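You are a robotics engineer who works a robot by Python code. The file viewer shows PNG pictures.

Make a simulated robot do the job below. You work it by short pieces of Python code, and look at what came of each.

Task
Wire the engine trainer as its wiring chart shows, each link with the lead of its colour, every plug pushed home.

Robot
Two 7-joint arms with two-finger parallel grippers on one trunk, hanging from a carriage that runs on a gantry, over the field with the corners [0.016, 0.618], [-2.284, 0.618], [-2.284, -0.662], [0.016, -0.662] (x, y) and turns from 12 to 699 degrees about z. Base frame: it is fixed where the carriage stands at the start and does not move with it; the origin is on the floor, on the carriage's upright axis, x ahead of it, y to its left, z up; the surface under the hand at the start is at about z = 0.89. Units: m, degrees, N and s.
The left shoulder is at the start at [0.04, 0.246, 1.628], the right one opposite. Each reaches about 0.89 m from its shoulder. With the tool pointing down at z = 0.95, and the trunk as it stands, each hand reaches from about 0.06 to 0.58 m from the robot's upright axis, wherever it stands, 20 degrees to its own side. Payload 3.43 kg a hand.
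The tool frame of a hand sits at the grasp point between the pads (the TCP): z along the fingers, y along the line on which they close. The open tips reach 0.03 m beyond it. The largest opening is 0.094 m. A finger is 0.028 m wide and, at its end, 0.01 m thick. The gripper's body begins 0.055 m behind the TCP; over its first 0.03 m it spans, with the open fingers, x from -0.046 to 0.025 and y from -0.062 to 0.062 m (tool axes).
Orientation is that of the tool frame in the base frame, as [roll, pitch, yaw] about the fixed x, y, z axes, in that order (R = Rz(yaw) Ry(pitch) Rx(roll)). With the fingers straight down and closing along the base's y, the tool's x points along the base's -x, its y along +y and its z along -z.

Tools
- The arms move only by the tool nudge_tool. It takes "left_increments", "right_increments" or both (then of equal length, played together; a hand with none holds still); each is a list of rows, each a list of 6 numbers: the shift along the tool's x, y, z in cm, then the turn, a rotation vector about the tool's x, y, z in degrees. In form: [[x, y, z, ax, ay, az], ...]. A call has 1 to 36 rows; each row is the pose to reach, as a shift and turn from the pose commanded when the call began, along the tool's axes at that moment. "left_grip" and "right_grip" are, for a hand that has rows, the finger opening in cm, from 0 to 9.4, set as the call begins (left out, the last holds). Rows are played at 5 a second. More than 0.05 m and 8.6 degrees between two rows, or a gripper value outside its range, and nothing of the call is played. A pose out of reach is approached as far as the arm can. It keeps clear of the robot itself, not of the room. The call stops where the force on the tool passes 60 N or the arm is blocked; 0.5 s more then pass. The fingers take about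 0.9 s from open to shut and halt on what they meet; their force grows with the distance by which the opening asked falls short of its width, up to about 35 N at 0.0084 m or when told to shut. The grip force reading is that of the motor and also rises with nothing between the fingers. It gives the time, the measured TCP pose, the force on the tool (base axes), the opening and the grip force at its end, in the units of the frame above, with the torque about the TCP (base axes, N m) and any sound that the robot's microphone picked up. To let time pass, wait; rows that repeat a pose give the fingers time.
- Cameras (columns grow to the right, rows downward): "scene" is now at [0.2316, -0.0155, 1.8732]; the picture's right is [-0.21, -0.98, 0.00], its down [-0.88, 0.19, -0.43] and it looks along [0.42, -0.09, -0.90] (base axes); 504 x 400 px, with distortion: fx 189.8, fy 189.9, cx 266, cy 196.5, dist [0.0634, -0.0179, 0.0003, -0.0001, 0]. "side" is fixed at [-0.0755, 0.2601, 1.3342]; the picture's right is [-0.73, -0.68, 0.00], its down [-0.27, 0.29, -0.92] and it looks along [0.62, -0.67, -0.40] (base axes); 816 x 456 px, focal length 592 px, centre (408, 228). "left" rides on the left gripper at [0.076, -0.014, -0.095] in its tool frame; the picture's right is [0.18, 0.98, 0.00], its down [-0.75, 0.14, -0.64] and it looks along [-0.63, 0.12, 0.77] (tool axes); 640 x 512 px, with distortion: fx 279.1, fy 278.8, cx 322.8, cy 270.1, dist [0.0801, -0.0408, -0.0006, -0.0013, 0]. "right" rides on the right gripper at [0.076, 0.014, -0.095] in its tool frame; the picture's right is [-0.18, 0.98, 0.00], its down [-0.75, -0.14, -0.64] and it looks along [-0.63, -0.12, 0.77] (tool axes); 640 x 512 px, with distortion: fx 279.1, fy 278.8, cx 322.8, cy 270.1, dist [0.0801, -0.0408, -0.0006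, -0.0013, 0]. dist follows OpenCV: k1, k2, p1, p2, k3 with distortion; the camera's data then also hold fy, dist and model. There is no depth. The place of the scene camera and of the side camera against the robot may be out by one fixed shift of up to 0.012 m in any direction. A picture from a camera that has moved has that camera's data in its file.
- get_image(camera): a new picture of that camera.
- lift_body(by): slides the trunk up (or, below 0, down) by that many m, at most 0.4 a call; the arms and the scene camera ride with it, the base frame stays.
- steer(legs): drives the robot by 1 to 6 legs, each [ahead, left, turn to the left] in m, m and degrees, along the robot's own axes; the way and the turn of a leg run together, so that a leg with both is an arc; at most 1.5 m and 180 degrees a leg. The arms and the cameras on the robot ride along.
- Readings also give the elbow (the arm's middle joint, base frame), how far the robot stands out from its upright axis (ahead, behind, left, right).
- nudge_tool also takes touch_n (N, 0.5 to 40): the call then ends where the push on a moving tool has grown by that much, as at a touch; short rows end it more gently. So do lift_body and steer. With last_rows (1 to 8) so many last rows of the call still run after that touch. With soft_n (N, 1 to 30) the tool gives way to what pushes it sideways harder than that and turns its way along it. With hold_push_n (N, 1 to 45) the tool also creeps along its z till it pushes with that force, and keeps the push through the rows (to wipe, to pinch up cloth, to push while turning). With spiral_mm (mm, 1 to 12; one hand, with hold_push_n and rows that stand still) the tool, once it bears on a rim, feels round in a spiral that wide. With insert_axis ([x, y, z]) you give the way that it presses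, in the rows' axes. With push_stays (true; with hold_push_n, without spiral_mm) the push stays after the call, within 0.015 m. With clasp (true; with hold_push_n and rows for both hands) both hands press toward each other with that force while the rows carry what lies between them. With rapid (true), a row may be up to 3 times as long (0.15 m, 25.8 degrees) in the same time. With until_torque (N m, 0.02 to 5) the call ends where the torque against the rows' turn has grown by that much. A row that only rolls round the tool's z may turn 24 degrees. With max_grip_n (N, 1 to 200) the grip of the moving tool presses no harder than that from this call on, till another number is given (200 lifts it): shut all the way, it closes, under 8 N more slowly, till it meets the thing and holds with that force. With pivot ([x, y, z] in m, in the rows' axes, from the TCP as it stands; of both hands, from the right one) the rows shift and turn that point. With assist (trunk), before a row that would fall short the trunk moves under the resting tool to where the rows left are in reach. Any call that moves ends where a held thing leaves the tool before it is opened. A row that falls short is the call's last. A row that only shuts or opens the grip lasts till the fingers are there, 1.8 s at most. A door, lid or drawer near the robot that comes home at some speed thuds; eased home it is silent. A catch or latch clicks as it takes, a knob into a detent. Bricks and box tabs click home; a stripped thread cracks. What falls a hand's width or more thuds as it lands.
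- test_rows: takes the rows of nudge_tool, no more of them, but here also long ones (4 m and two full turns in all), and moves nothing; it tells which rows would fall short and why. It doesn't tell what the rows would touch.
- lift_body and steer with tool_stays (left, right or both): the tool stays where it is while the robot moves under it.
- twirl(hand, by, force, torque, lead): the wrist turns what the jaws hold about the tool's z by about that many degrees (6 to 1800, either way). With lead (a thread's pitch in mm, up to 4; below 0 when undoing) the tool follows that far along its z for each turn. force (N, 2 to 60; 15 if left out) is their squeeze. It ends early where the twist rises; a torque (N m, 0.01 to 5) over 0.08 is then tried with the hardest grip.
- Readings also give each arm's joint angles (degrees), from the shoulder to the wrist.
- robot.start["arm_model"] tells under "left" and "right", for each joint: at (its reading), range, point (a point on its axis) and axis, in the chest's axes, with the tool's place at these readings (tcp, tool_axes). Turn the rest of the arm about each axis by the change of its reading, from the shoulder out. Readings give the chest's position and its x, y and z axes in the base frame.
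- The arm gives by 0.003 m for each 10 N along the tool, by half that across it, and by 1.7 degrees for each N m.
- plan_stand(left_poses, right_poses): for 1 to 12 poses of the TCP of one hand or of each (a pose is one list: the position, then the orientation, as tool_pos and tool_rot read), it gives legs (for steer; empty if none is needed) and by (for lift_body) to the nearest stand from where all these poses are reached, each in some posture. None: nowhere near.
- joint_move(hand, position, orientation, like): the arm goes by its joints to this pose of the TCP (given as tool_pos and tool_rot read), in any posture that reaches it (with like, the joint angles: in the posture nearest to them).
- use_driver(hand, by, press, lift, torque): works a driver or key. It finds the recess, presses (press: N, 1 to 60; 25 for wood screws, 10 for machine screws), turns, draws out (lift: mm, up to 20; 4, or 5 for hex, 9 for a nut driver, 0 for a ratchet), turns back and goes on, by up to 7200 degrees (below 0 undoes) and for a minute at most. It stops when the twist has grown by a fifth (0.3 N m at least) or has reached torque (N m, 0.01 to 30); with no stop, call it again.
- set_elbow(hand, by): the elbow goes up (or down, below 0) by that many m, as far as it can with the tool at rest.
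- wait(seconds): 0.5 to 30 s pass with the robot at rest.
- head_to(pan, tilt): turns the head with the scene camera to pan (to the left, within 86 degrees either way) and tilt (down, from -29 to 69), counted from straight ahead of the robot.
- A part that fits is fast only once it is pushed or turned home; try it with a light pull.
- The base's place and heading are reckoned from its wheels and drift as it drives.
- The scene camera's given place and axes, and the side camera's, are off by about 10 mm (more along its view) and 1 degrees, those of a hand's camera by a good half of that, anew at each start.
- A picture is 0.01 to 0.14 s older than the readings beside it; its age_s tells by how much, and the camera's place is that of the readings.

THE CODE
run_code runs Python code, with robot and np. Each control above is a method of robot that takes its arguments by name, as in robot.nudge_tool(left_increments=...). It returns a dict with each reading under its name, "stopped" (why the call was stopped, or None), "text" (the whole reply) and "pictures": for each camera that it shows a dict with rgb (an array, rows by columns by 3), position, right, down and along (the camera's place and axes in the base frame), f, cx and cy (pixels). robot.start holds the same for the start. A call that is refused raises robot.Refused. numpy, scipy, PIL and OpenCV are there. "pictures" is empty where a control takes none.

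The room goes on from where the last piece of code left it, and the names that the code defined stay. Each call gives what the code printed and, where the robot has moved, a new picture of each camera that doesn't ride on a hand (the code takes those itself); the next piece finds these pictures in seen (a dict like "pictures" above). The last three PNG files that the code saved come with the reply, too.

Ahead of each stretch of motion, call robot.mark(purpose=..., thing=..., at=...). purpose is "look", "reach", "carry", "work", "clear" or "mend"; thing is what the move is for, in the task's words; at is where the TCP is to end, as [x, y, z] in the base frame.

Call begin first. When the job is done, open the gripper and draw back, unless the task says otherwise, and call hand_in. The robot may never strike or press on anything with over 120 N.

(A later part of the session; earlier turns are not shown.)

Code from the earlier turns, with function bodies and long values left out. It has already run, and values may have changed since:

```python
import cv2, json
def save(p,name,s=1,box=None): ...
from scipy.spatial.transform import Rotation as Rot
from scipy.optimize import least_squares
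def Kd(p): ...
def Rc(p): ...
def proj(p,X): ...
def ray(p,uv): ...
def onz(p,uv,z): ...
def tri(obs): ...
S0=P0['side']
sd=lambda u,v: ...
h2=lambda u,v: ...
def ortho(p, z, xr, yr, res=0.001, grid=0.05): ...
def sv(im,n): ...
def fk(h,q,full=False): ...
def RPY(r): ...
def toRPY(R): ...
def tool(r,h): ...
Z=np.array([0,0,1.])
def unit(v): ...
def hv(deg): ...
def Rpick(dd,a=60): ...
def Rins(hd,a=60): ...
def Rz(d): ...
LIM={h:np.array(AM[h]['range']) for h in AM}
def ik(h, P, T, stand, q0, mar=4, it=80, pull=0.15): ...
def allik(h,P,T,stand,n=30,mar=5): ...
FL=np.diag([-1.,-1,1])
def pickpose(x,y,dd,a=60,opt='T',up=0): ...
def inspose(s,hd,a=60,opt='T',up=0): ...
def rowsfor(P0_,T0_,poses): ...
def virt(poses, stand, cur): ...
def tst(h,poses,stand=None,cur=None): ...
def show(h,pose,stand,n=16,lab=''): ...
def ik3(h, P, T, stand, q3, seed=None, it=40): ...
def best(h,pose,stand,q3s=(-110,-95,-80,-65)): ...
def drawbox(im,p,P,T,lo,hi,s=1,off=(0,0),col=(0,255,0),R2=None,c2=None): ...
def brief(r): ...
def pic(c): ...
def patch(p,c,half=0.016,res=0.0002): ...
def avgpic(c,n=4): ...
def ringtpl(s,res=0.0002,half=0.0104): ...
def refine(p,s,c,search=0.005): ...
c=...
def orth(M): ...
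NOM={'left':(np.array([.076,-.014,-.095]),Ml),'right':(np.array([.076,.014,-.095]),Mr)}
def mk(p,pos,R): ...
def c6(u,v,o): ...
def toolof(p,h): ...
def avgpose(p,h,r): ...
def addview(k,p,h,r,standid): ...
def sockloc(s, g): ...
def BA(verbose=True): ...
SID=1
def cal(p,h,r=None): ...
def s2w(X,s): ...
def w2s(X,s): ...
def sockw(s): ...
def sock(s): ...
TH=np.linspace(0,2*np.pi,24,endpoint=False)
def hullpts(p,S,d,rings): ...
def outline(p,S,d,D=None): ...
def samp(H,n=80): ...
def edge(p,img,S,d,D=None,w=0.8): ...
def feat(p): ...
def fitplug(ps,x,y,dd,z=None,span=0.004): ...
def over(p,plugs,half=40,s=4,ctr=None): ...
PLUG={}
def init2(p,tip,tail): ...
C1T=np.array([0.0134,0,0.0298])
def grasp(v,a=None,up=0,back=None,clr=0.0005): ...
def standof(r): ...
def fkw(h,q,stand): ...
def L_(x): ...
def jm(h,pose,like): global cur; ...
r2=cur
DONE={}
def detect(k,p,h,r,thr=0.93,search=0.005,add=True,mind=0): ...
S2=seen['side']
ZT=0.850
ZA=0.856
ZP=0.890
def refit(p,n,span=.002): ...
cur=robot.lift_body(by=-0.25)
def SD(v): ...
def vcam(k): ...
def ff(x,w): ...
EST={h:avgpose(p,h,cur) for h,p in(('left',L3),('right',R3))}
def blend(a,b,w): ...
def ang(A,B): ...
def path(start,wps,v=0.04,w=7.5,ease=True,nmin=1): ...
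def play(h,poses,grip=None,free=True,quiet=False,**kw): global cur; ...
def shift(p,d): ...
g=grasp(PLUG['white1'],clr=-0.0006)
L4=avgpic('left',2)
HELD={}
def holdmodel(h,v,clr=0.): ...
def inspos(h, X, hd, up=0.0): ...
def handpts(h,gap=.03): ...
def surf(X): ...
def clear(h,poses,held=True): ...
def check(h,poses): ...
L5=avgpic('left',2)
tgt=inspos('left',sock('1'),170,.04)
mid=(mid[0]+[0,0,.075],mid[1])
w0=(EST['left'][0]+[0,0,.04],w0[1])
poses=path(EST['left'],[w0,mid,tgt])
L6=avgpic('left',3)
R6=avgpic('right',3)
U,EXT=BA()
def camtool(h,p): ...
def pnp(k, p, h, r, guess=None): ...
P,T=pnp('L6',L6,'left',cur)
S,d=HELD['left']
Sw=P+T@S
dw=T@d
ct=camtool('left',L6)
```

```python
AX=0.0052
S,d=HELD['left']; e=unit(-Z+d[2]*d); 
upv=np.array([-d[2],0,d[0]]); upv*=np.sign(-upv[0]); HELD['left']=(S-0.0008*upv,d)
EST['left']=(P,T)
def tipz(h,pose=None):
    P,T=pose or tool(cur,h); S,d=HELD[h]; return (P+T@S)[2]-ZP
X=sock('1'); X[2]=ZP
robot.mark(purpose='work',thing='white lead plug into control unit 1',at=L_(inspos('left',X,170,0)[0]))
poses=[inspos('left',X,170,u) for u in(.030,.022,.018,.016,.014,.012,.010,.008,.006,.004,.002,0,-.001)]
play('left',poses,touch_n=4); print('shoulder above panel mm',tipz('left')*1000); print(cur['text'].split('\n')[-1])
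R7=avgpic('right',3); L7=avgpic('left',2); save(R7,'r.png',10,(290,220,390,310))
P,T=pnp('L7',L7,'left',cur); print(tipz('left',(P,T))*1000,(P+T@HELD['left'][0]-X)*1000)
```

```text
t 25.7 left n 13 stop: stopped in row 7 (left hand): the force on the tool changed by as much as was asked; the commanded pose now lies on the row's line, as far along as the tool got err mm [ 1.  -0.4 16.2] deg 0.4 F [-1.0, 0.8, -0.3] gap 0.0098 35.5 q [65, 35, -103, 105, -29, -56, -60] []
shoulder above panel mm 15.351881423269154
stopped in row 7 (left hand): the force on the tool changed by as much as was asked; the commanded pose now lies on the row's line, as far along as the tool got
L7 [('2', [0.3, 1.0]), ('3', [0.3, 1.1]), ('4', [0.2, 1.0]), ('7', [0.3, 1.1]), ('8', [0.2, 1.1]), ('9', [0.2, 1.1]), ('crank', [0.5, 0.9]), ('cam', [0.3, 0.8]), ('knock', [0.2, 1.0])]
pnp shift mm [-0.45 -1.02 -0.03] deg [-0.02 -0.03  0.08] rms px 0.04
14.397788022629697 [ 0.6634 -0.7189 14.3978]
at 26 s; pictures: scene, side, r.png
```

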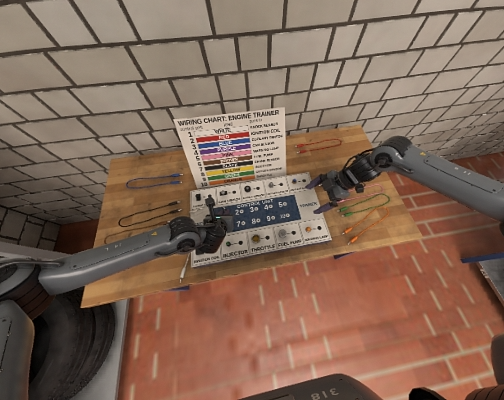

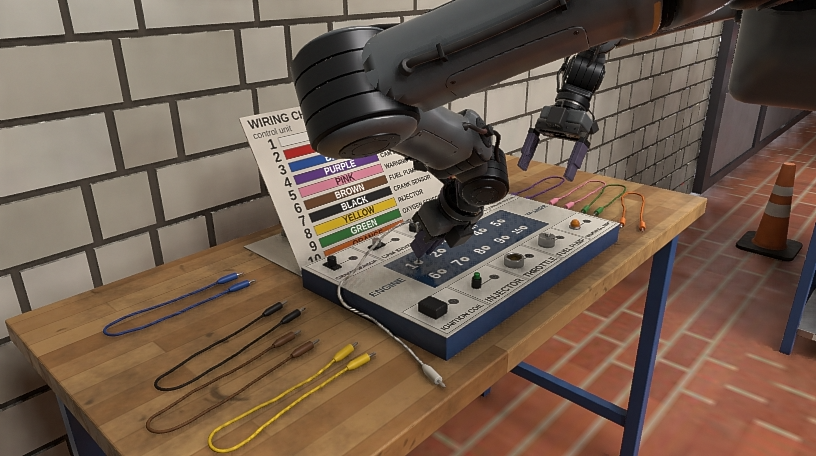

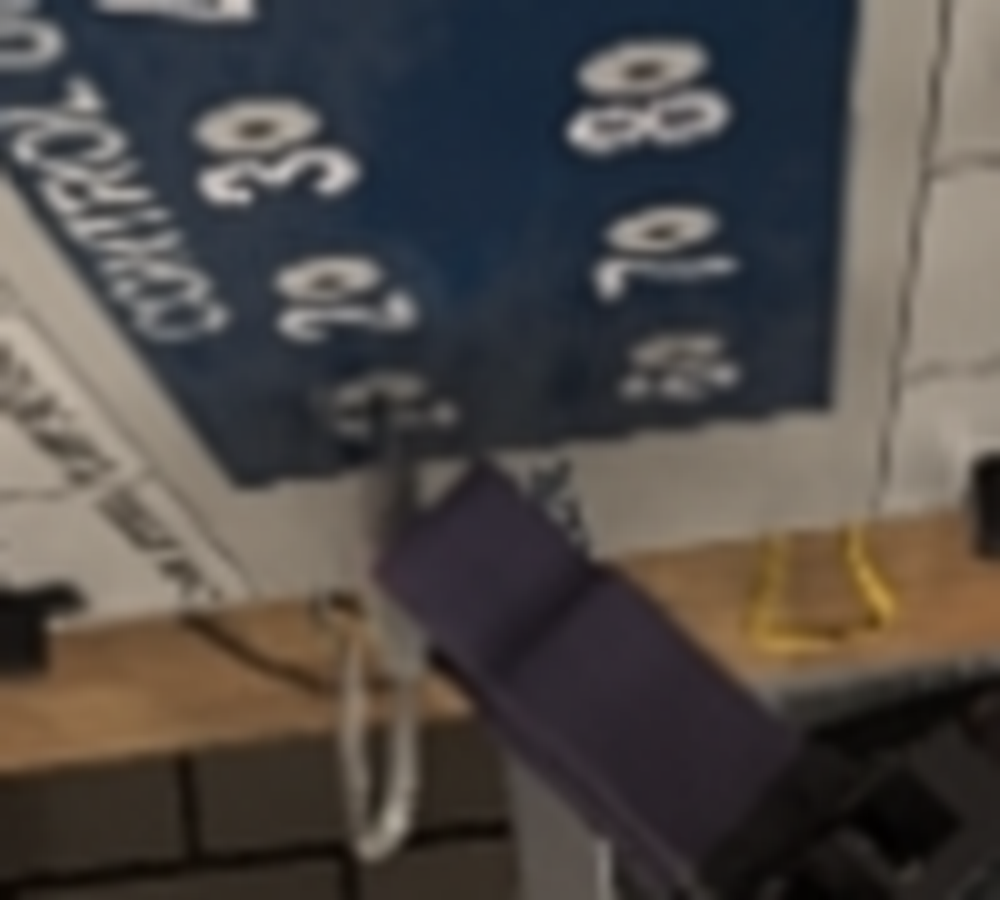

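```python
def press(h,F=15,sp=3,n=3):
    global cur
    ax=L_(EST[h][1].T@(-Z))
    cur=robot.nudge_tool(**{h+'_increments':[[0,0,0,0,0,0]]*n},hold_push_n=F,spiral_mm=sp,insert_axis=ax)
    EST[h]=tool(cur,h)
    print('t',cur['clock'],'press:',cur['stopped'],'F',cur[h+'_wrist_force'],'tq',cur[h+'_torque'],'gap',cur[h+'_finger_gap'],'shoulder mm',round(tipz(h)*1000,1),{k:cur[k] for k in cur if k not in KNOWN})
KNOWN=set(cur.keys())|{'right joints allow a turn about the tool\'s z of'}
press('left'); print(cur['text'][-400:])
R7=avgpic('right',3); L7=avgpic('left',2); save(R7,'r.png',10,(290,220,390,310))
P,T=pnp('L7',L7,'left',cur); print((P+T@HELD['left'][0]-X)*1000)
sv(over(camtool('left',L7),[HELD['left']],40,6),'o1.png')
```

```text
t 29.8 press: stopped in row 3 (left hand): it sank and bears again, or is held from two sides; the commanded pose is now the measured one F [0.5, -0.6, 0.9] tq [-0.03, -0.05, 0.01] gap 0.0098 shoulder mm 0.4 {'left_mean force': [-1.93, 0.75, 7.0], 'right_mean force': [-0.08, -0.04, 0.11], 'the left tool went since the first touch': [-0.0017, 0.0008, -0.0157], 'heard': 'snap', 'stopped in row 3 (left hand)': 'it sank and bears again, or is held from two sides; the commanded pose is now the measured one'}
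left (down, up): [-0.532, 0.249]
robot x, y, heading: [0.016, -0.5019, 0.1]
stands out: [0.549, 0.094, 0.489, 0.592]
chest position: [0.0118, -0.5032, 1.379]
chest axes: [[1.0, 0.003, 0.0001], [-0.003, 1.0, 0.0], [-0.0001, 0.0, 1.0]]
head pan, tilt: [-12.2, 64.4]
heard: snap
stopped in row 3 (left hand): it sank and bears again, or is held from two sides; the commanded pose is now the measured one
L7 [('2', [0.7, 1.2]), ('3', [0.6, 1.0]), ('4', [0.6, 0.7]), ('7', [0.4, 1.2]), ('8', [0.4, 1.0]), ('9', [0.4, 0.7]), ('crank', [1.0, 1.4]), ('cam', [0.9, 1.1]), ('knock', [0.9, 0.9])]
pnp shift mm [-0.67 -1.45 -0.41] deg [ 0.03 -0.04  0.06] rms px 0.05
[ 0.2525 -0.092  -0.6758]
at 30 s; pictures: scene, side, r.png, o1.png
```

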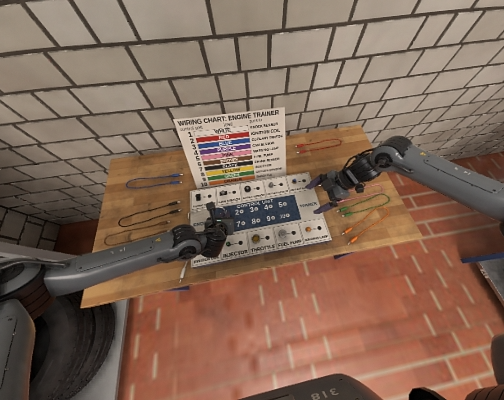

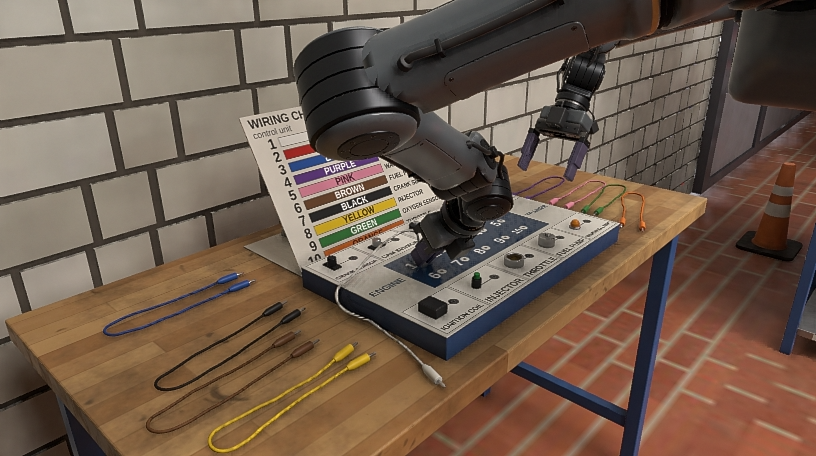

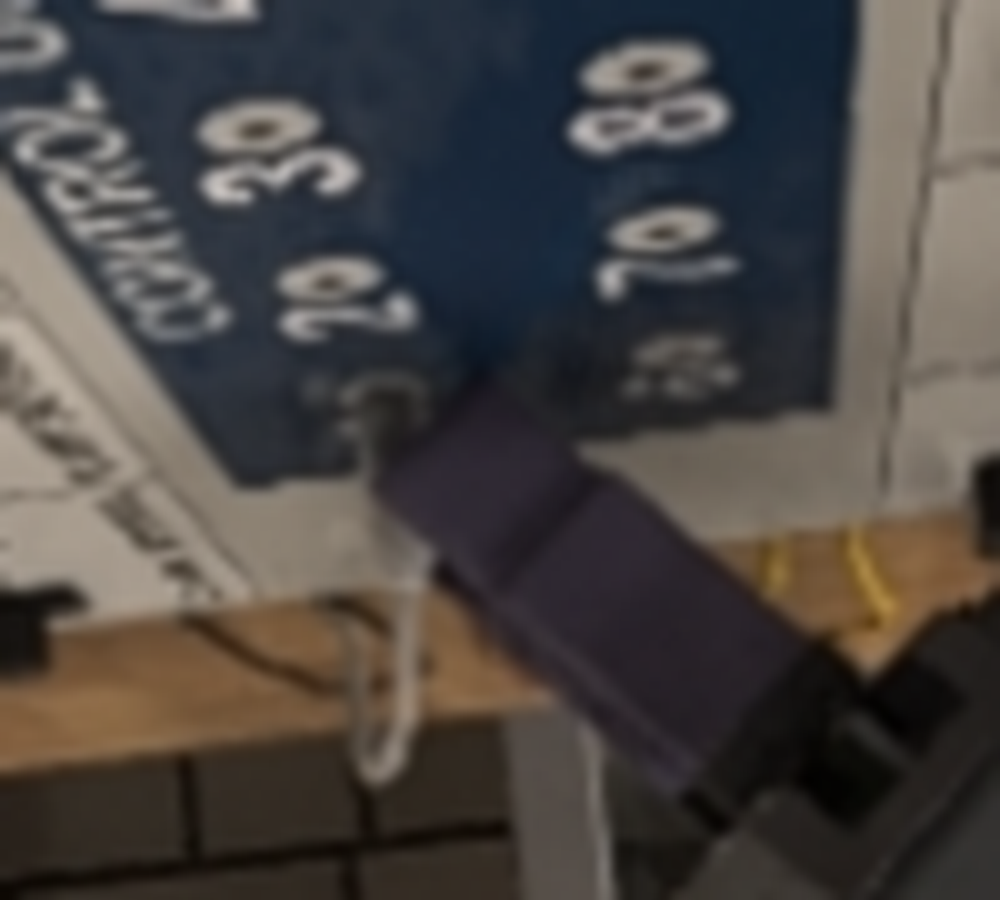

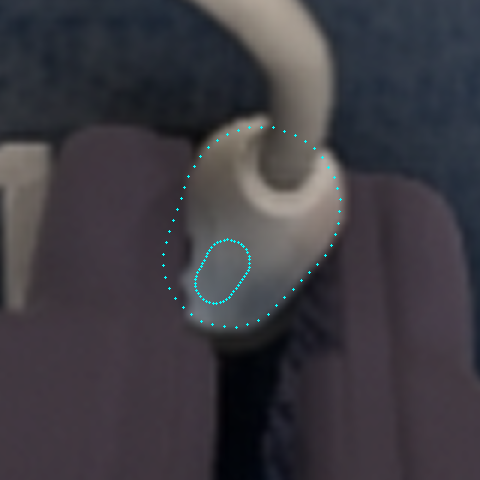

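```python
def tug(h):
    F0=np.array(cur[h+'_wrist_force']); e=EST[h]
    play(h,[shift(e,[0,0,z]) for z in(.0003,.0006,.0009,.0009,.0009)],touch_n=3,free=False,quiet=True)
    print('t',cur['clock'],'tug:',cur['stopped'],'F',cur[h+'_wrist_force'],'shoulder mm',round(tipz(h)*1000,1),{k:cur[k] for k in cur if k not in KNOWN and 'stopped' not in k and ('mean' not in k or h in k)})
robot.mark(purpose='work',thing='white lead plug in control unit 1, light pull',at=L_(EST['left'][0]))
tug('left')
# side camera against the panel
sideobs={'1':(596,577),'5':(843,453),'6':(668,603),'10':(910,472),'ign':(702,694),'inj':(822,620),'thr':(927,557),'fuel':(1018,502),'crank':(398,564),'cam':(525,509),'cool':(822,377),'warn':(1099,454),'knock':(636,460),'oxy':(734,415)}
Xs=np.array([sockw(s) for s in sideobs]); us=np.array([sd(*v) for v in sideobs.values()])
for n,uv in(('yellow0',(466,850)),('yellow1',(412,819)),('white1',(586,871)),('white0',(662,894)),('brown0',(298,811)),('brown1',(241,785)),('black0',(257,716))):
    v=PLUG[n]; Xs=np.vstack([Xs,s2w(np.array([v[0],v[1],ZA])+.015*hv(v[2]),1)]); us=np.vstack([us,sd(*uv)])
def sidecam(x): return mk(S0,S0['position']+x[:3],Rot.from_rotvec(x[3:]).as_matrix()@Rc(S0))
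s=least_squares(lambda x:np.r_[(proj(sidecam(x),Xs)-us).ravel()/.4,x[:3]/.012,x[3:]/.02],np.zeros(6),x_scale=1e-3,loss='soft_l1'); SX=s.x; print(SX,np.round((proj(sidecam(SX),Xs)-us).T,1))
def side(p=None):
    p=p or avgpic('side',3); c=sidecam(SX); R=Rz(-np.degrees(U[('s',SID)][2]))@Rc(c); return mk(p,w2s(c['position'],SID),R)
cS=side()
sv(np.hstack([ortho(cS,ZA,(0.28,0.7),(-0.35,0.1),0.0006),ortho(side(S0),ZA,(0.28,0.7),(-0.35,0.1),0.0006)]),'o1.png')
```

```text
t 31.2 tug: stopped in row 4 (left hand): the force on the tool changed by as much as was asked; the commanded pose now lies on the row's line, as far along as the tool got F [0.1, 0.0, -0.8] shoulder mm 0.5 {}
[ 0.0094  0.0022  0.0063  0.0019 -0.0122 -0.0088] [[-0.2 -0.1 -0.8 -0.1 -0.1  0.5  0.5  0.6  0.2 -0.1 -0.4  0.4 -0.2 -0.2  0.  -0.2  0.2 -0.7  0.7  1.  -0.4]
 [ 0.1 -0.2  0.6  0.2  0.3  0.2 -0.1 -0.3  0.6  0.1 -0.  -0.6 -0.1  0.3 -0.1  0.1 -0.4  0.4 -0.3 -1.  -0.3]]
at 31 s; pictures: scene, side, o1.png
```

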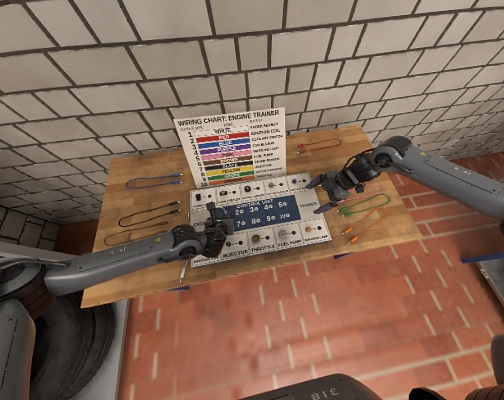

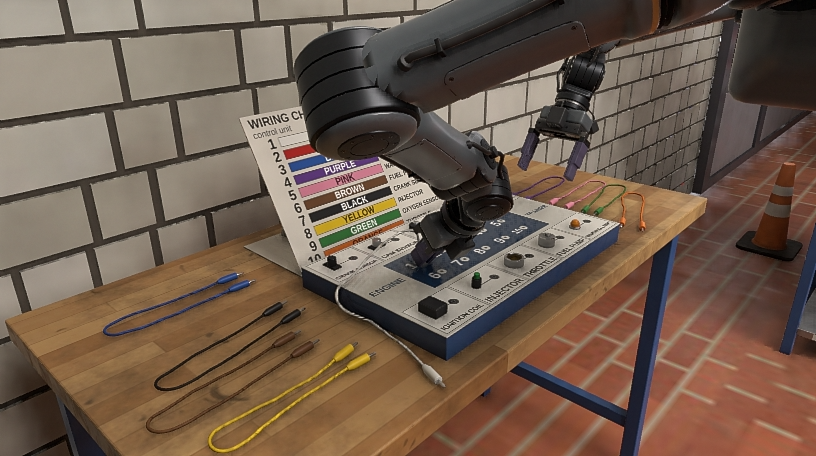

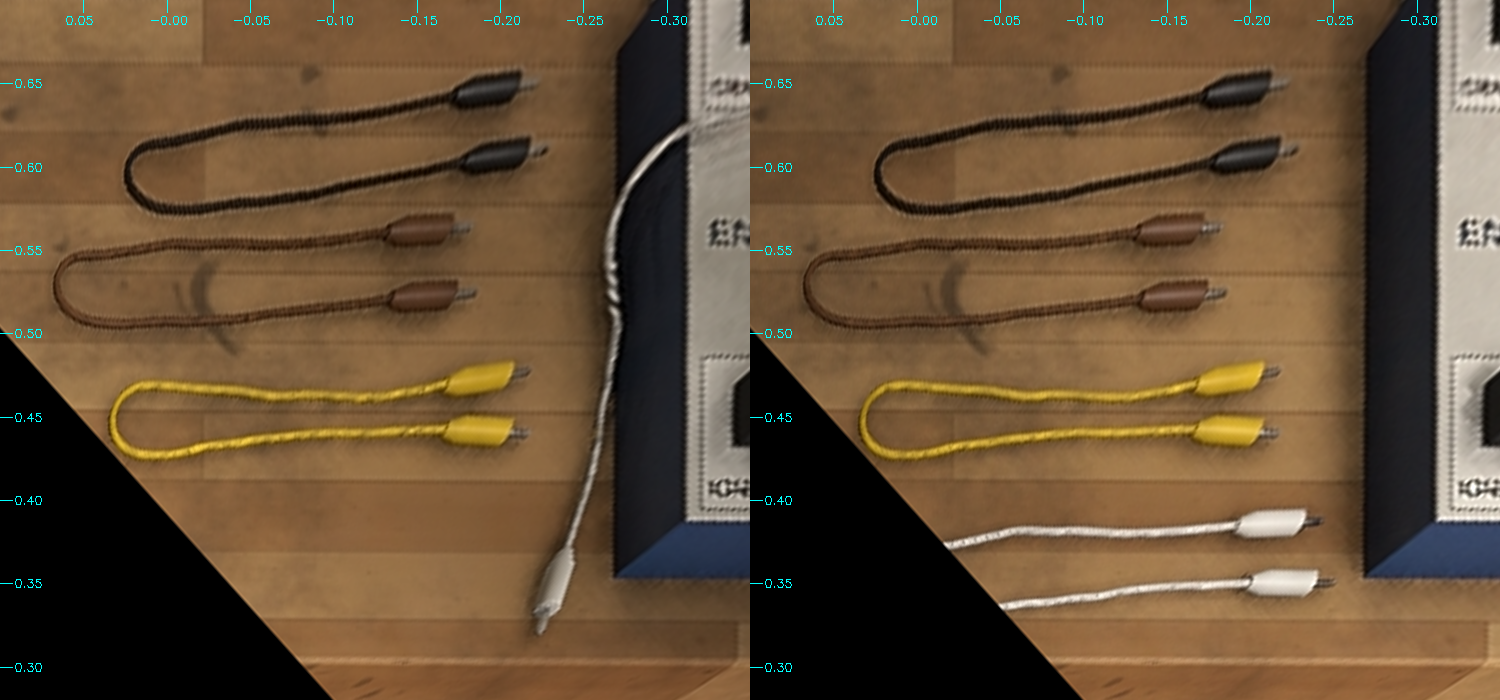

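```python
BOX={'body':((-.025,-.042,-.1),(.025,.042,-.055)),'bump':((-.046,-.02,-.1),(-.025,.02,-.06))}
def ov(p,P,T,crop,s=7):
    im=cv2.resize(p['rgb'][crop[1]:crop[3],crop[0]:crop[2]],None,fx=s,fy=s,interpolation=cv2.INTER_CUBIC)
    im=(255*(im/255.)**.6).astype(np.uint8)
    for k,col in(('body',(0,255,0)),('bump',(255,255,0))): drawbox(im,p,P,T,*BOX[k],s,crop[:2],col)
    return im
sv(np.hstack([ov(side(S2),*tool(r2,'left'),(290,30,410,150)),ov(cS,*tool(cur,'left'),(395,170,515,290))]),'o1.png')
R8=avgpic('right',3); cR=vcam('R3')|{'rgb':R8['rgb']}
sv(ov(cR,*tool(cur,'left'),(310,230,440,310),9),'o2.png')
v=fitplug(cS,.336,-.229,160); print(v); PLUG['white0']=v
sv(over(cS,[SD(v)],30,8),'o3.png')
```

```text
[  0.3347  -0.2281 162.9022]
at 31 s; pictures: o1.png, o2.png, o3.png
```

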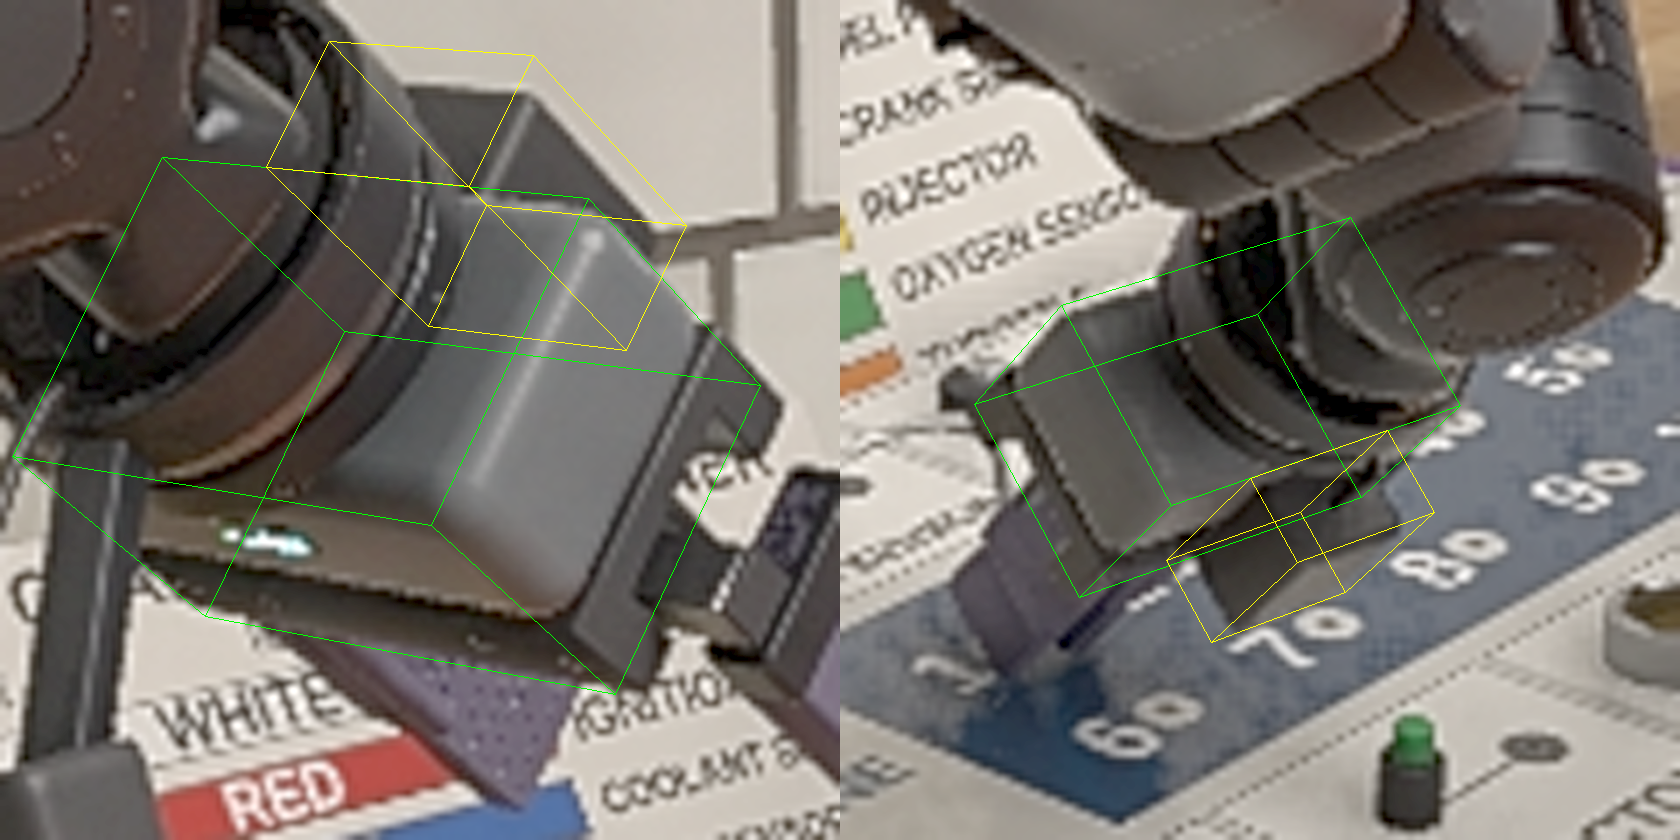

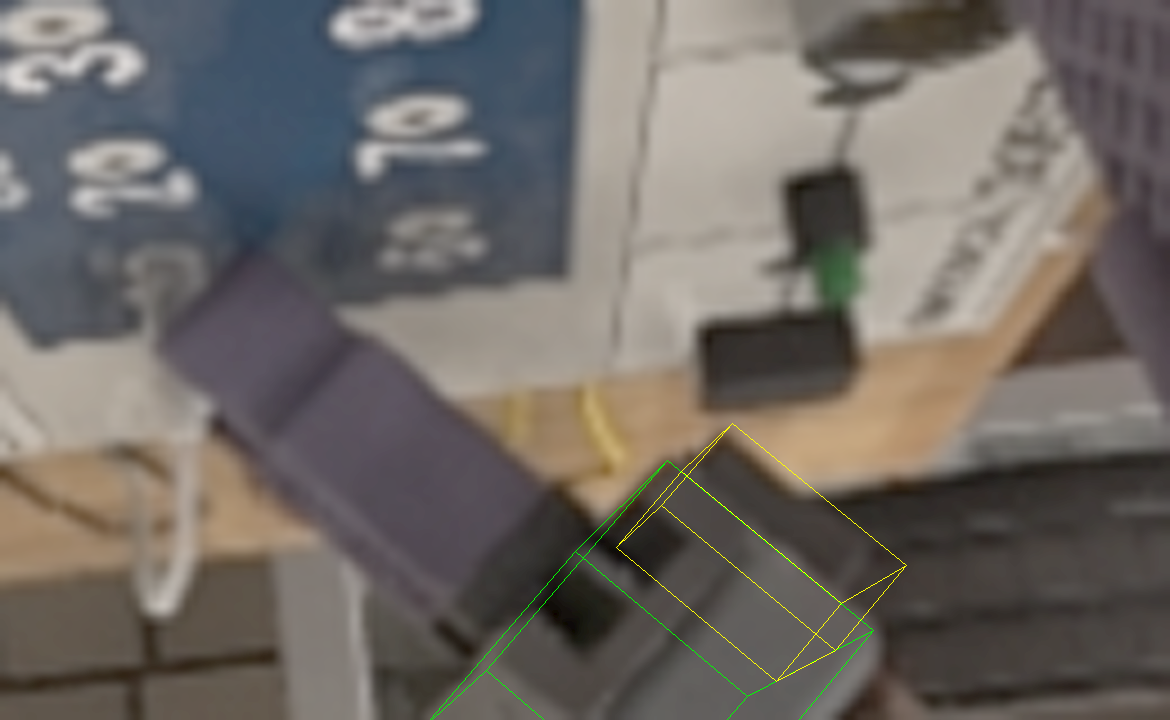

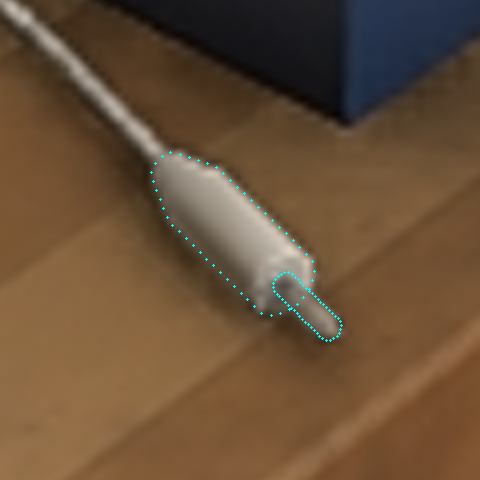

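```python
from scipy.spatial import ConvexHull
def boxpts(lo,hi,st=.008):
    ax=[np.linspace(lo[i],hi[i],max(2,int(np.ceil((hi[i]-lo[i])/st))+1)) for i in range(3)]
    g=np.stack(np.meshgrid(*ax,indexing='ij'),-1).reshape(-1,3)
    return g[(np.isclose(g,lo)|np.isclose(g,hi)).any(1)]
def cylpts(r,z0,z1):
    return np.array([[r*np.cos(t),r*np.sin(t),z] for t in TH[::2] for z in np.linspace(z0,z1,4)])
def parts(h,gap):
    f=np.vstack([boxpts((-.014,gap/2,0),(.014,gap/2+.01,.03),.005),boxpts((-.015,gap/2,-.055),(.015,gap/2+.016,.005))]); f=np.vstack([f,f*[1,-1,1]])
    b=np.vstack([boxpts((-.025,-.041,-.1),(.025,.041,-.055)),boxpts((-.046,-.018,-.096),(-.025,.018,-.061)),np.linspace([-.046,.018,-.061],[-.025,.041,-.055],4),np.linspace([-.046,-.018,-.061],[-.025,-.041,-.055],4),cylpts(.036,-.145,-.1),cylpts(.05,-.22,-.16)])
    c=NOM[h][0]+boxpts((-.0125,-.0125,-.028),(.0125,.0125,0))@NOM[h][1].T
    c=np.vstack([c,np.linspace(NOM[h][0]+[.008,0,-.012],[.03,0,-.125],6)])
    return f,b,c
def sdbox(X,c,hs):
    q=np.abs(X-c)-hs; return np.linalg.norm(np.maximum(q,0),axis=1)+np.minimum(q.max(1),0)
def sdcyl(X,c,r,z0,z1):
    q=np.stack([np.hypot(X[:,0]-c[0],X[:,1]-c[1])-r,np.abs(X[:,2]-(z0+z1)/2)-(z1-z0)/2],1); return np.linalg.norm(np.maximum(q,0),axis=1)+np.minimum(q.max(1),0)
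COMP={'inj':(.009,.034),'thr':(.02,.018),'fuel':(.019,.026),'warn':(.013,.024),'knock':(.015,.024),'oxy':(.012,.038),'cool':(.012,.028)}
CBOX={'ign':(.021,.016,.024),'crank':(.018,.01,.028),'cam':(.01,.017,.024)}
def sdf(X,table=True,skip=()):
    X=s2w(X,SID); o=[sdbox(X,[.5155,-.5417,.87],[.161,.271,.02])]
    if table: o.append(sdbox(X,[.615,-.54,.83],[.315,.645,.02]))
    for s,(r,hh) in COMP.items(): o.append(sdcyl(X,sockw(s)+[0,.045,0],r,ZP,ZP+hh))
    for s,(a,b,hh) in CBOX.items(): o.append(sdbox(X,sockw(s)+[0,.046,hh/2],[a,b,hh/2]))
    for s in DONE:
        if s not in skip: o.append(sdcyl(X,sockw(s),.006,ZP,ZP+.04))
    u=unit([.19,0,.245]); n=np.array([u[2],0,-u[0]]); Y=X-[.765,-.505,.973]
    o.append(sdbox(np.stack([Y@u,Y[:,1],Y@n],1),0,[.158,.222,.004]))
    o.append(sdbox(X,[.78,-.505,.851],[.10,.222,.003]))
    o.append(.94-X[:,0])
    return np.min(o,0)
def clr(h,pose,gap=.026,skip=(),ft=False):
    P,T=pose; f,b,c=parts(h,gap)
    return [int(round(1000*sdf(P+x@T.T,table=t,skip=skip).min())) for x,t in((f,ft),(b,True),(c,True))]
def backof(a): return max(0.0205,0.0268*np.cos(np.radians(a))+0.0033)
def c1(opt): return C1T*([1,1,1] if opt=='U' else [-1,1,1])
def grasp(v,a=50,opt='U',up=0,back=None,clr=0.0001):
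    T=Rpick(v[2],a); T=T@FL if opt=='U' else T
    c=np.array([v[0],v[1],ZT+clr+up])-(back or backof(a))*hv(v[2]); return c-T@c1(opt),T
def heldof(a,opt,back=None):
    ar=np.radians(a); sg=-1 if opt=='U' else 1
    d=np.array([sg*np.cos(ar),0,np.sin(ar)]); upv=np.array([sg*np.sin(ar),0,-np.cos(ar)])
    return c1(opt)+AX*upv+(back or backof(a))*d,d
def inspos(h,X,hd,up=0.,held=None):
    S,d=held or HELD[h]; e=unit(-Z+d[2]*d); A=np.stack([d,e,np.cross(d,e)],1); B=np.stack([-Z,hv(hd),np.cross(-Z,hv(hd))],1)
    T=B@A.T; return np.array(X)+[0,0,up]-T@S,T
DONE['1']='white'
stand=standof(cur)
for opt in'TU':
    for a in(35,40,45,50):
        g=grasp(PLUG['white0'],a,opt); print(opt,a,'pick',clr('left',g),'ins',{hd:clr('left',inspos('left',sock('knock'),hd,0,heldof(a,opt)),.024) for hd in(150,165,180,200)})
for opt in'TU': show('left',grasp(PLUG['white0'],42,opt),stand,20,lab=opt)
for hd in(150,180): show('left',inspos('left',sock('knock'),hd,0,heldof(42,'T')),stand,20,lab=hd)
```

```text
T 35 pick [0, 1, 97] ins {150: [-2, 42, 7], 165: [2, 42, 7], 180: [2, 42, 7], 200: [2, 42, 7]}
T 40 pick [-1, -1, 91] ins {150: [-1, 49, 21], 165: [2, 49, 21], 180: [2, 49, 21], 200: [2, 48, 21]}
T 45 pick [-2, -3, 84] ins {150: [0, 53, 33], 165: [2, 55, 33], 180: [2, 55, 33], 200: [2, 49, 33]}
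T 50 pick [-3, -7, 77] ins {150: [0, 54, 45], 165: [2, 60, 45], 180: [2, 60, 45], 200: [2, 49, 45]}
U 35 pick [0, 1, 13] ins {150: [-2, 28, 122], 165: [2, 28, 127], 180: [2, 28, 127], 200: [2, 28, 126]}
U 40 pick [-1, -1, 2] ins {150: [-1, 36, 127], 165: [2, 36, 129], 180: [2, 36, 131], 200: [2, 36, 127]}
U 45 pick [-2, -3, -5] ins {150: [0, 44, 129], 165: [2, 44, 130], 180: [2, 44, 131], 200: [2, 44, 128]}
U 50 pick [-3, -6, -7] ins {150: [0, 51, 130], 165: [2, 51, 130], 180: [2, 51, 131], 200: [2, 49, 128]}
T
      [  78.   18. -132.   70.  -79.   28.  120.] [ 0.3686 -0.1744  1.2898]
U
      [  78.   18. -133.   70.  -78.   29.  -59.] [ 0.3692 -0.1752  1.2912]
150
      [  64.   15. -104.   75.  -12.  -34.   94.] [ 0.3491 -0.1996  1.2259]
      [ 50.  16. -83.  75. -13. -37.  74.] [ 0.31   -0.1921  1.1685]
      [ 37.  13. -64.  75. -12. -40.  53.] [ 0.2659 -0.207   1.1204]
      [ 25.   5. -45.  75.  -9. -43.  29.] [ 0.2163 -0.2465  1.0822]
      [ 18.  -3. -32.  75.  -5. -44.   9.] [ 0.1805 -0.2926  1.0668]
      [ 13. -14. -19.  75.  -1. -45. -11.] [ 0.1527 -0.347   1.0675]
180
      [ 60.   3. -97.  67. -23. -60. 117.] [ 0.3421 -0.268   1.2037]
      [ 53.   5. -90.  68. -12. -63. 101.] [ 0.3237 -0.2591  1.176 ]
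      [ 45.   5. -82.  69.   4. -63.  78.] [ 0.296  -0.2602  1.1434]
      [ 32.  -2. -65.  66.  30. -57.  38.] [ 0.2395 -0.2984  1.0992]
      [ 27.  -7. -56.  65.  37. -52.  23.] [ 0.2152 -0.3251  1.0893]
      [ 20. -15. -43.  64.  41. -43.   4.] [ 0.1853 -0.3659  1.0864]
at 31 s; pictures: none, as the robot has not moved
```

```python
def sols(h,pose,stand,n=10):
    return [(q,pts) for q,pts in allik(h,*pose,stand,n)]
for (x,y,dd) in[(.35,-.16,150),(.36,-.12,130),(.38,-.09,110),(.45,-.06,100),(.53,-.06,90),(.34,-.19,-170),(.34,-.2,-150)]:
    g=grasp((x,y,dd),50,'T'); print((x,y,dd),clr('left',g),clr('left',grasp((x,y,dd),50,'U')))
    for q,pts in sols('left',g,stand,14): print('    ',np.round(q),pts[3])
```

```text
(0.35, -0.16, 150) [45, 28, 105] [45, 28, 18]
(0.36, -0.12, 130) [68, 33, 111] [68, 44, 12]
(0.38, -0.09, 110) [91, 33, 120] [91, 41, 8]
(0.45, -0.06, 100) [122, 33, 133] [122, 46, 18]
     [  26.   36.  -59.   79.   33. -110.  -75.] [ 0.1907 -0.0799  1.1246]
     [  17.   29.  -31.   79.  -28. -110.  -34.] [ 0.1661 -0.1044  1.0978]
(0.53, -0.06, 90) [125, 33, 133] [125, 46, 18]
     [  73.   13. -134.   49.  -79.  -19.   51.] [ 0.3644 -0.2002  1.2598]
     [  35.   23.  -65.   56.   67.  -98. -116.] [ 0.2443 -0.1484  1.1213]
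     [ 32.  28. -62.  65.  42. -99. -93.] [ 0.2299 -0.119   1.125 ]
     [ 34.  26. -40.  59. -59. -98. -12.] [ 0.247  -0.1274  1.1333]
(0.34, -0.19, -170) [57, 33, 119] [57, 46, 18]
     [  74.   19. -142.   51.  -78.   56.  119.] [ 0.3584 -0.1632  1.2677]
(0.34, -0.2, -150) [53, 33, 126] [53, 46, 18]
     [  71.   32. -126.   54.  -78.   51.  133.] [ 0.3292 -0.0989  1.2637]
at 31 s; pictures: none, as the robot has not moved
```

```python
def fam(h,pose,stand,seeds,q3s):
    o=[]
    for sd0 in seeds:
        for q3 in q3s:
            q,m,pts=ik3(h,*pose,stand,q3,sd0,25)
            q[6]=(q[6]+180)%360-180
            if m>-90: o.append((np.minimum(q-LIM[h][:,0],LIM[h][:,1]-q).min(),q,pts))
    return max(o,key=lambda x:x[0]) if o else (-99,np.zeros(7),None)
seedB=[[25,25,0,65,0,-95,-50]]
for y0 in(-.5,-.66):
  for z in(1.38,1.5):
    for hd in(0,):
      stand=(0.012,y0,z,hd); print(stand)
      for v in[(.35,-.16,150),(.36,-.12,130),(.38,-.09,110),(.45,-.06,100),(.53,-.06,90),(.62,-.08,65)]:
        o=[fam('left',grasp(v,a,'T'),stand,seedB,(-70,-55,-40,-25,-10,5)) for a in(45,52)]
        print('   ',v,[int(x[0]) for x in o],np.round(o[0][1]))
```

```text
(0.012, -0.5, 1.38, 0)
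    (0.35, -0.16, 150) [-15, -18] [  10.   12.  -10.   80.   -9. -130.  -18.]
    (0.36, -0.12, 130) [-9, -12] [   9.   23.  -25.   86.    1. -124.  -37.]
    (0.38, -0.09, 110) [-1, -4] [  11.   34.  -40.   92.   13. -116.  -54.]
    (0.45, -0.06, 100) [8, 5] [  17.   34.  -40.   84.    8. -107.  -61.]
    (0.53, -0.06, 90) [17, 15] [  30.   28.  -55.   67.   46.  -98. -100.]
    (0.62, -0.08, 65) [36, 36] [ 37.  32. -55.  66. -22. -79. -56.]
(0.012, -0.5, 1.5, 0)
    (0.35, -0.16, 150) [6, 6] [  18.   10.  -25.   50.   19. -109.  -36.]
    (0.36, -0.12, 130) [10, 8] [  14.   16.  -25.   59.  -15. -105.  -19.]
    (0.38, -0.09, 110) [16, 14] [ 13.  25. -40.  67.  -3. -98. -38.]
    (0.45, -0.06, 100) [-99, 24] [0. 0. 0. 0. 0. 0. 0.]
    (0.53, -0.06, 90) [35, 19] [ 35.  19. -55.  37. -13. -76. -43.]
    (0.62, -0.08, 65) [24, 8] [ 42.  15. -70.  27.  -9. -56. -56.]
(0.012, -0.66, 1.38, 0)
    (0.35, -0.16, 150) [-6, -8] [  11.   27.  -10.   73.    9. -121.  -44.]
    (0.36, -0.12, 130) [2, 0] [   6.   31.  -10.   80.   -4. -113.  -47.]
    (0.38, -0.09, 110) [13, 10] [   2.   37.  -10.   85.  -19. -102.  -46.]
    (0.45, -0.06, 100) [23, 21] [ 12.  39. -25.  75.  16. -92. -81.]
    (0.53, -0.06, 90) [36, 35] [  24.   26.  -25.   55.   48.  -75. -124.]
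    (0.62, -0.08, 65) [54, 53] [ 39.  43. -55.  56. -23. -60. -60.]
(0.012, -0.66, 1.5, 0)
    (0.35, -0.16, 150) [17, -99] [ 22.  21. -10.  39. -14. -98. -21.]
    (0.36, -0.12, 130) [23, -99] [ 17.  23. -25.  46.  30. -91. -70.]
    (0.38, -0.09, 110) [-99, -99] [0. 0. 0. 0. 0. 0. 0.]
    (0.45, -0.06, 100) [41, 31] [ 25.  33. -40.  43. -10. -72. -49.]
    (0.53, -0.06, 90) [-99, -99] [0. 0. 0. 0. 0. 0. 0.]
    (0.62, -0.08, 65) [-99, -99] [0. 0. 0. 0. 0. 0. 0.]
at 31 s; pictures: none, as the robot has not moved
```

```python
def release(h,up=.07,back=.035,gap=2.4,extra=()):
    P,T=EST[h]; b=-T[:,2]
    p1=(P+b*back,T); p2=(P+b*(back+.015)+[0,0,up-b[2]*(back+.015)],T)
    poses=[(P,T)]*3+path((P,T),[p1,p2,*extra],v=.035)
    robot.mark(purpose='clear',thing='plug in its socket',at=L_(poses[-1][0]))
    return play(h,poses,grip=gap)
release('left')
def jpath(h,q0,q1,stand,n=12):
    return [fkw(h,np.array(q0)+(np.array(q1)-q0)*t,stand)[:2] for t in np.linspace(0,1,n)]
stand=standof(cur); s2=(stand[0],stand[1],stand[2]+.135,stand[3])
vB=PLUG['white0']; vN=np.array([.345,-.145,135])
for lab,g in(('pre',grasp(vB,15,'T',.07,.024)),('grip',grasp(vB,15,'T',0,.024)),('new15',grasp(vN,15,'T',0,.0205)),('new50',grasp(vN,50,'T')),('ins',inspos('left',sock('knock'),175,0,heldof(50,'T')))):
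    print(lab,clr('left',g,.024),[(np.round(ik3('left',*g,s2,q3,seedB[0])[0]).astype(int).tolist(),int(ik3('left',*g,s2,q3,seedB[0])[1])) for q3 in(-25,-45)])
qt=ik3('left',*grasp(vB,15,'T',.07,.024),s2,-35,seedB[0])[0]
for p in jpath('left',cur['left_joint angles'],qt,s2): print(p[0],clr('left',p,ft=True))
save(avgpic('side',2),'s.png',4,(300,170,520,420))
```

```text
t 33.3 left n 7 stop: None err mm [ 0.6 -0.   0.3] deg 0.2 F [-0.1, 0.7, -0.4] gap 0.024 0.0 q [64, 40, -96, 118, -39, -63, -54] []
pre [33, 87, 179] [([0, 15, -25, 91, 59, -108, -53], 7), ([11, 23, -45, 83, 91, -120, -71], -6)]
grip [6, 21, 118] [([5, 6, -25, 72, 82, -98, -77], -99), ([27, 4, -45, 25, 137, -131, -128], -52)]
new15 [82, 71, 138] [([4, 12, -25, 73, 85, -94, -108], -99), ([27, 10, -45, 24, 144, -132, -165], -99)]
new50 [47, 23, 98] [([19, 11, -25, 46, -23, -105, -8], 9), ([24, 7, -45, 35, 51, -103, -69], -99)]
ins [2, 60, 45] [([30, -23, -25, 26, 24, -23, 8], 0), ([31, -17, -45, 29, 19, -31, 30], 5)]
[ 0.4785 -0.4065  1.128 ] [173, 218, 317]
[ 0.506  -0.4247  1.1421] [179, 224, 325]
[ 0.5308 -0.4279  1.1532] [187, 232, 332]
[ 0.5505 -0.4174  1.158 ] [191, 235, 330]
[ 0.5627 -0.3957  1.1539] [189, 229, 324]
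[ 0.5648 -0.3665  1.1402] [180, 219, 314]
[ 0.5553 -0.3338  1.1175] [168, 207, 289]
[ 0.5335 -0.3019  1.0876] [155, 194, 259]
[ 0.5    -0.2741  1.0533] [120, 172, 230]
[ 0.4568 -0.253   1.0176] [74, 141, 203]
[ 0.4066 -0.2396  0.9833] [48, 113, 186]
[ 0.3526 -0.2336  0.9524] [33, 87, 179]
at 33 s; pictures: scene, side, s.png
```

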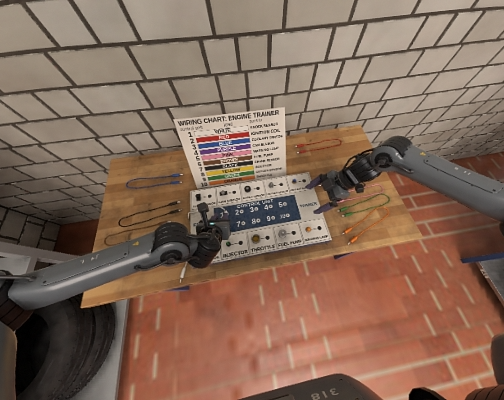

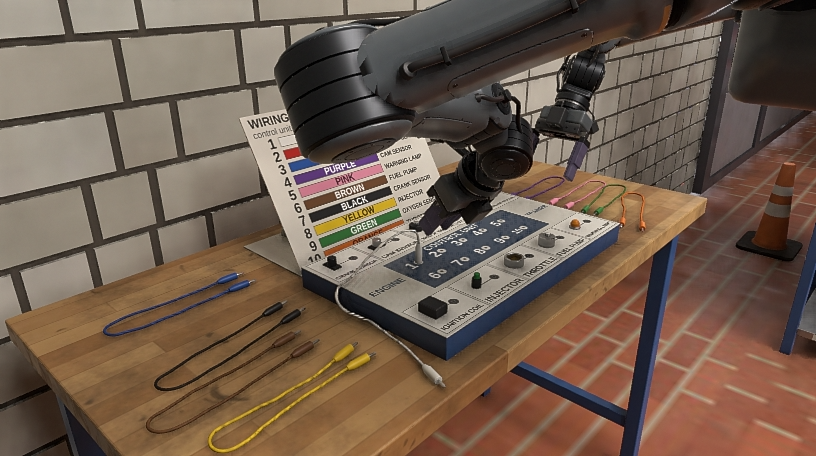

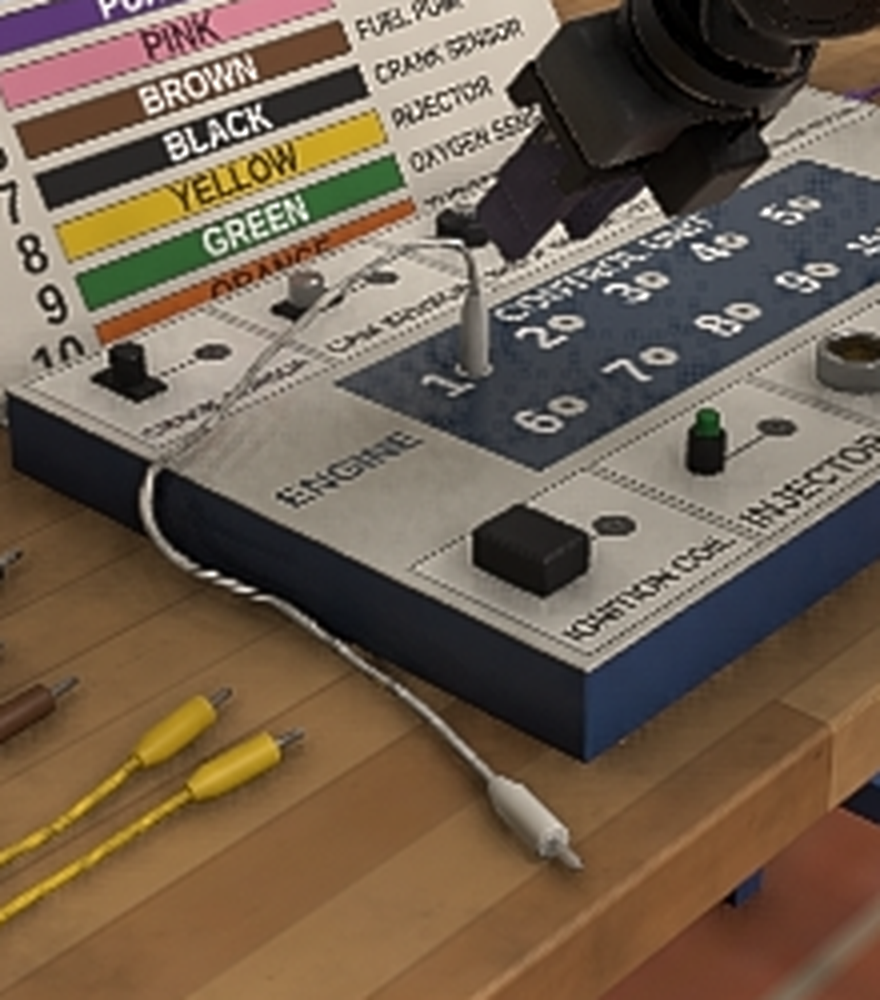

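```python
for a in(15,20,25,30): print(a,clr('left',grasp(vB,a,'T',0,.024),.022))
for dz in(.10,.135):
  s2=(stand[0],stand[1],stand[2]+dz,stand[3]); print(dz)
  for lab,g in(('pre',grasp(vB,22,'T',.06,.024)),('grip',grasp(vB,22,'T',0,.024)),('new22',grasp(vN,22,'T',0,.024)),('new50',grasp(vN,50,'T'))):
    o=[ik3('left',*g,s2,q3,[10,15,0,65,0,-100,-10]) for q3 in(-22,-15,-8,0)]
    print('  ',lab,[(np.round(x[0]).astype(int).tolist(),int(x[1])) for x in o])
```

```text
15 [7, 21, 118]
20 [6, 15, 112]
25 [5, 10, 107]
30 [3, 5, 103]
0.1
   pre [([1, 15, -22, 93, 38, -115, -36], 0), ([-1, 12, -15, 94, 24, -114, -27], 1), ([-3, 7, -8, 95, 8, -113, -18], 1), ([-3, 2, 0, 95, -10, -113, -7], 1)]
   grip [([3, 10, -22, 79, 48, -106, -47], 9), ([0, 8, -15, 82, 29, -104, -33], 10), ([-1, 6, -8, 84, 8, -103, -19], 11), ([-1, 3, 0, 84, -16, -104, -2], 11)]
   new22 [([1, 17, -22, 81, 48, -99, -74], 15), ([-2, 16, -15, 85, 24, -98, -56], 16), ([-3, 14, -8, 86, 0, -98, -38], 17), ([-2, 12, 0, 84, -29, -98, -17], 16)]
   new50 [([15, 13, -22, 59, -20, -113, -12], 1), ([16, 11, -15, 55, -38, -114, 2], 0), ([20, 8, -8, 47, -58, -116, 19], -1), ([24, 6, 0, 38, -75, -121, 34], -99)]
0.135
   pre [([2, 13, -22, 86, 43, -110, -41], 5), ([-1, 10, -15, 88, 26, -108, -30], 6), ([-2, 7, -8, 89, 8, -108, -18], 7), ([-2, 3, 0, 89, -13, -108, -5], 7)]
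   grip [([10, 4, -22, 62, 75, -98, -74], -99), ([3, 6, -15, 73, 37, -98, -41], 17), ([0, 5, -8, 76, 9, -98, -19], 17), ([1, 4, 0, 75, -23, -98, 5], 17)]
   new22 [([6, 10, -22, 67, 71, -91, -98], -99), ([0, 13, -15, 76, 29, -92, -61], 23), ([-2, 14, -8, 78, -7, -92, -32], 22), ([2, 13, 0, 74, -49, -93, 2], -99)]
   new50 [([22, 11, -22, 42, -37, -105, 4], 10), ([17, 10, -15, 50, -39, -110, 4], -99), ([24, 8, -8, 35, -70, -110, 31], -99), ([27, 6, 0, 30, -84, -116, 43], -99)]
at 33 s; pictures: none, as the robot has not moved
```

```python
def lift(by,**kw):
    global cur
    cur=robot.lift_body(by=by,**kw)
    for h in EST: EST[h]=tool(cur,h)
    print('t',cur['clock'],'lift',cur['stopped'],cur['chest position'])
def jm(h,pose,like):
    global cur
    cur=robot.joint_move(hand=h,position=L_(pose[0]),orientation=L_(toRPY(pose[1])),like=L_(like))
    m=tool(cur,h); EST[h]=blend(pose,m,.5)
    print('t',cur['clock'],'jm',h,cur['stopped'],'err mm',np.round((m[0]-pose[0])*1000,1),'q',np.round(cur[h+'_joint angles']).astype(int).tolist())
def look(h,n=3):
    p=avgpic(h,n); EST[h]=blend(EST[h],toolof(p,h),.35); P,T=EST[h]
    return mk(p,P+T@EXT[h][0],T@EXT[h][1])
pre=grasp(vB,25,'T',.06,.024)
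robot.mark(purpose='reach',thing='white lead, second plug',at=L_(pre[0]))
lift(.13)
stand=standof(cur); qt,m,_=ik3('left',*pre,stand,-10,[10,15,0,65,0,-100,-10]); print(qt,m)
print([clr('left',p,ft=True) for p in jpath('left',cur['left_joint angles'],qt,stand)])
jm('left',pre,qt)
c=look('left'); v=fitplug(c,*vB); print(v,v-vB)
sv(over(c,[SD(v)],70,5),'o1.png'); save(c,'l.png',1.5,(0,0,640,400))
```

```text
t 35.4 lift None [0.0123, -0.5031, 1.5079]
[  -0.3887    7.4673  -10.       87.3722   10.1761 -110.8257  -19.0628] 4.174257917115483
[[167, 212, 310], [175, 221, 322], [186, 234, 331], [193, 240, 330], [192, 238, 322], [182, 230, 310], [164, 216, 295], [143, 197, 266], [129, 177, 232], [82, 152, 202], [36, 108, 176], [24, 68, 163]]
Traceback (most recent call last):
  File "code32", line 20, in <module>
    jm('left',pre,qt)
    ~~^^^^^^^^^^^^^^^
  File "code32", line 9, in jm
    cur=robot.joint_move(hand=h,position=L_(pose[0]),orientation=L_(toRPY(pose[1])),like=L_(like))
Refused: it found no way there; nothing moved
at 35 s; pictures: scene, side
```

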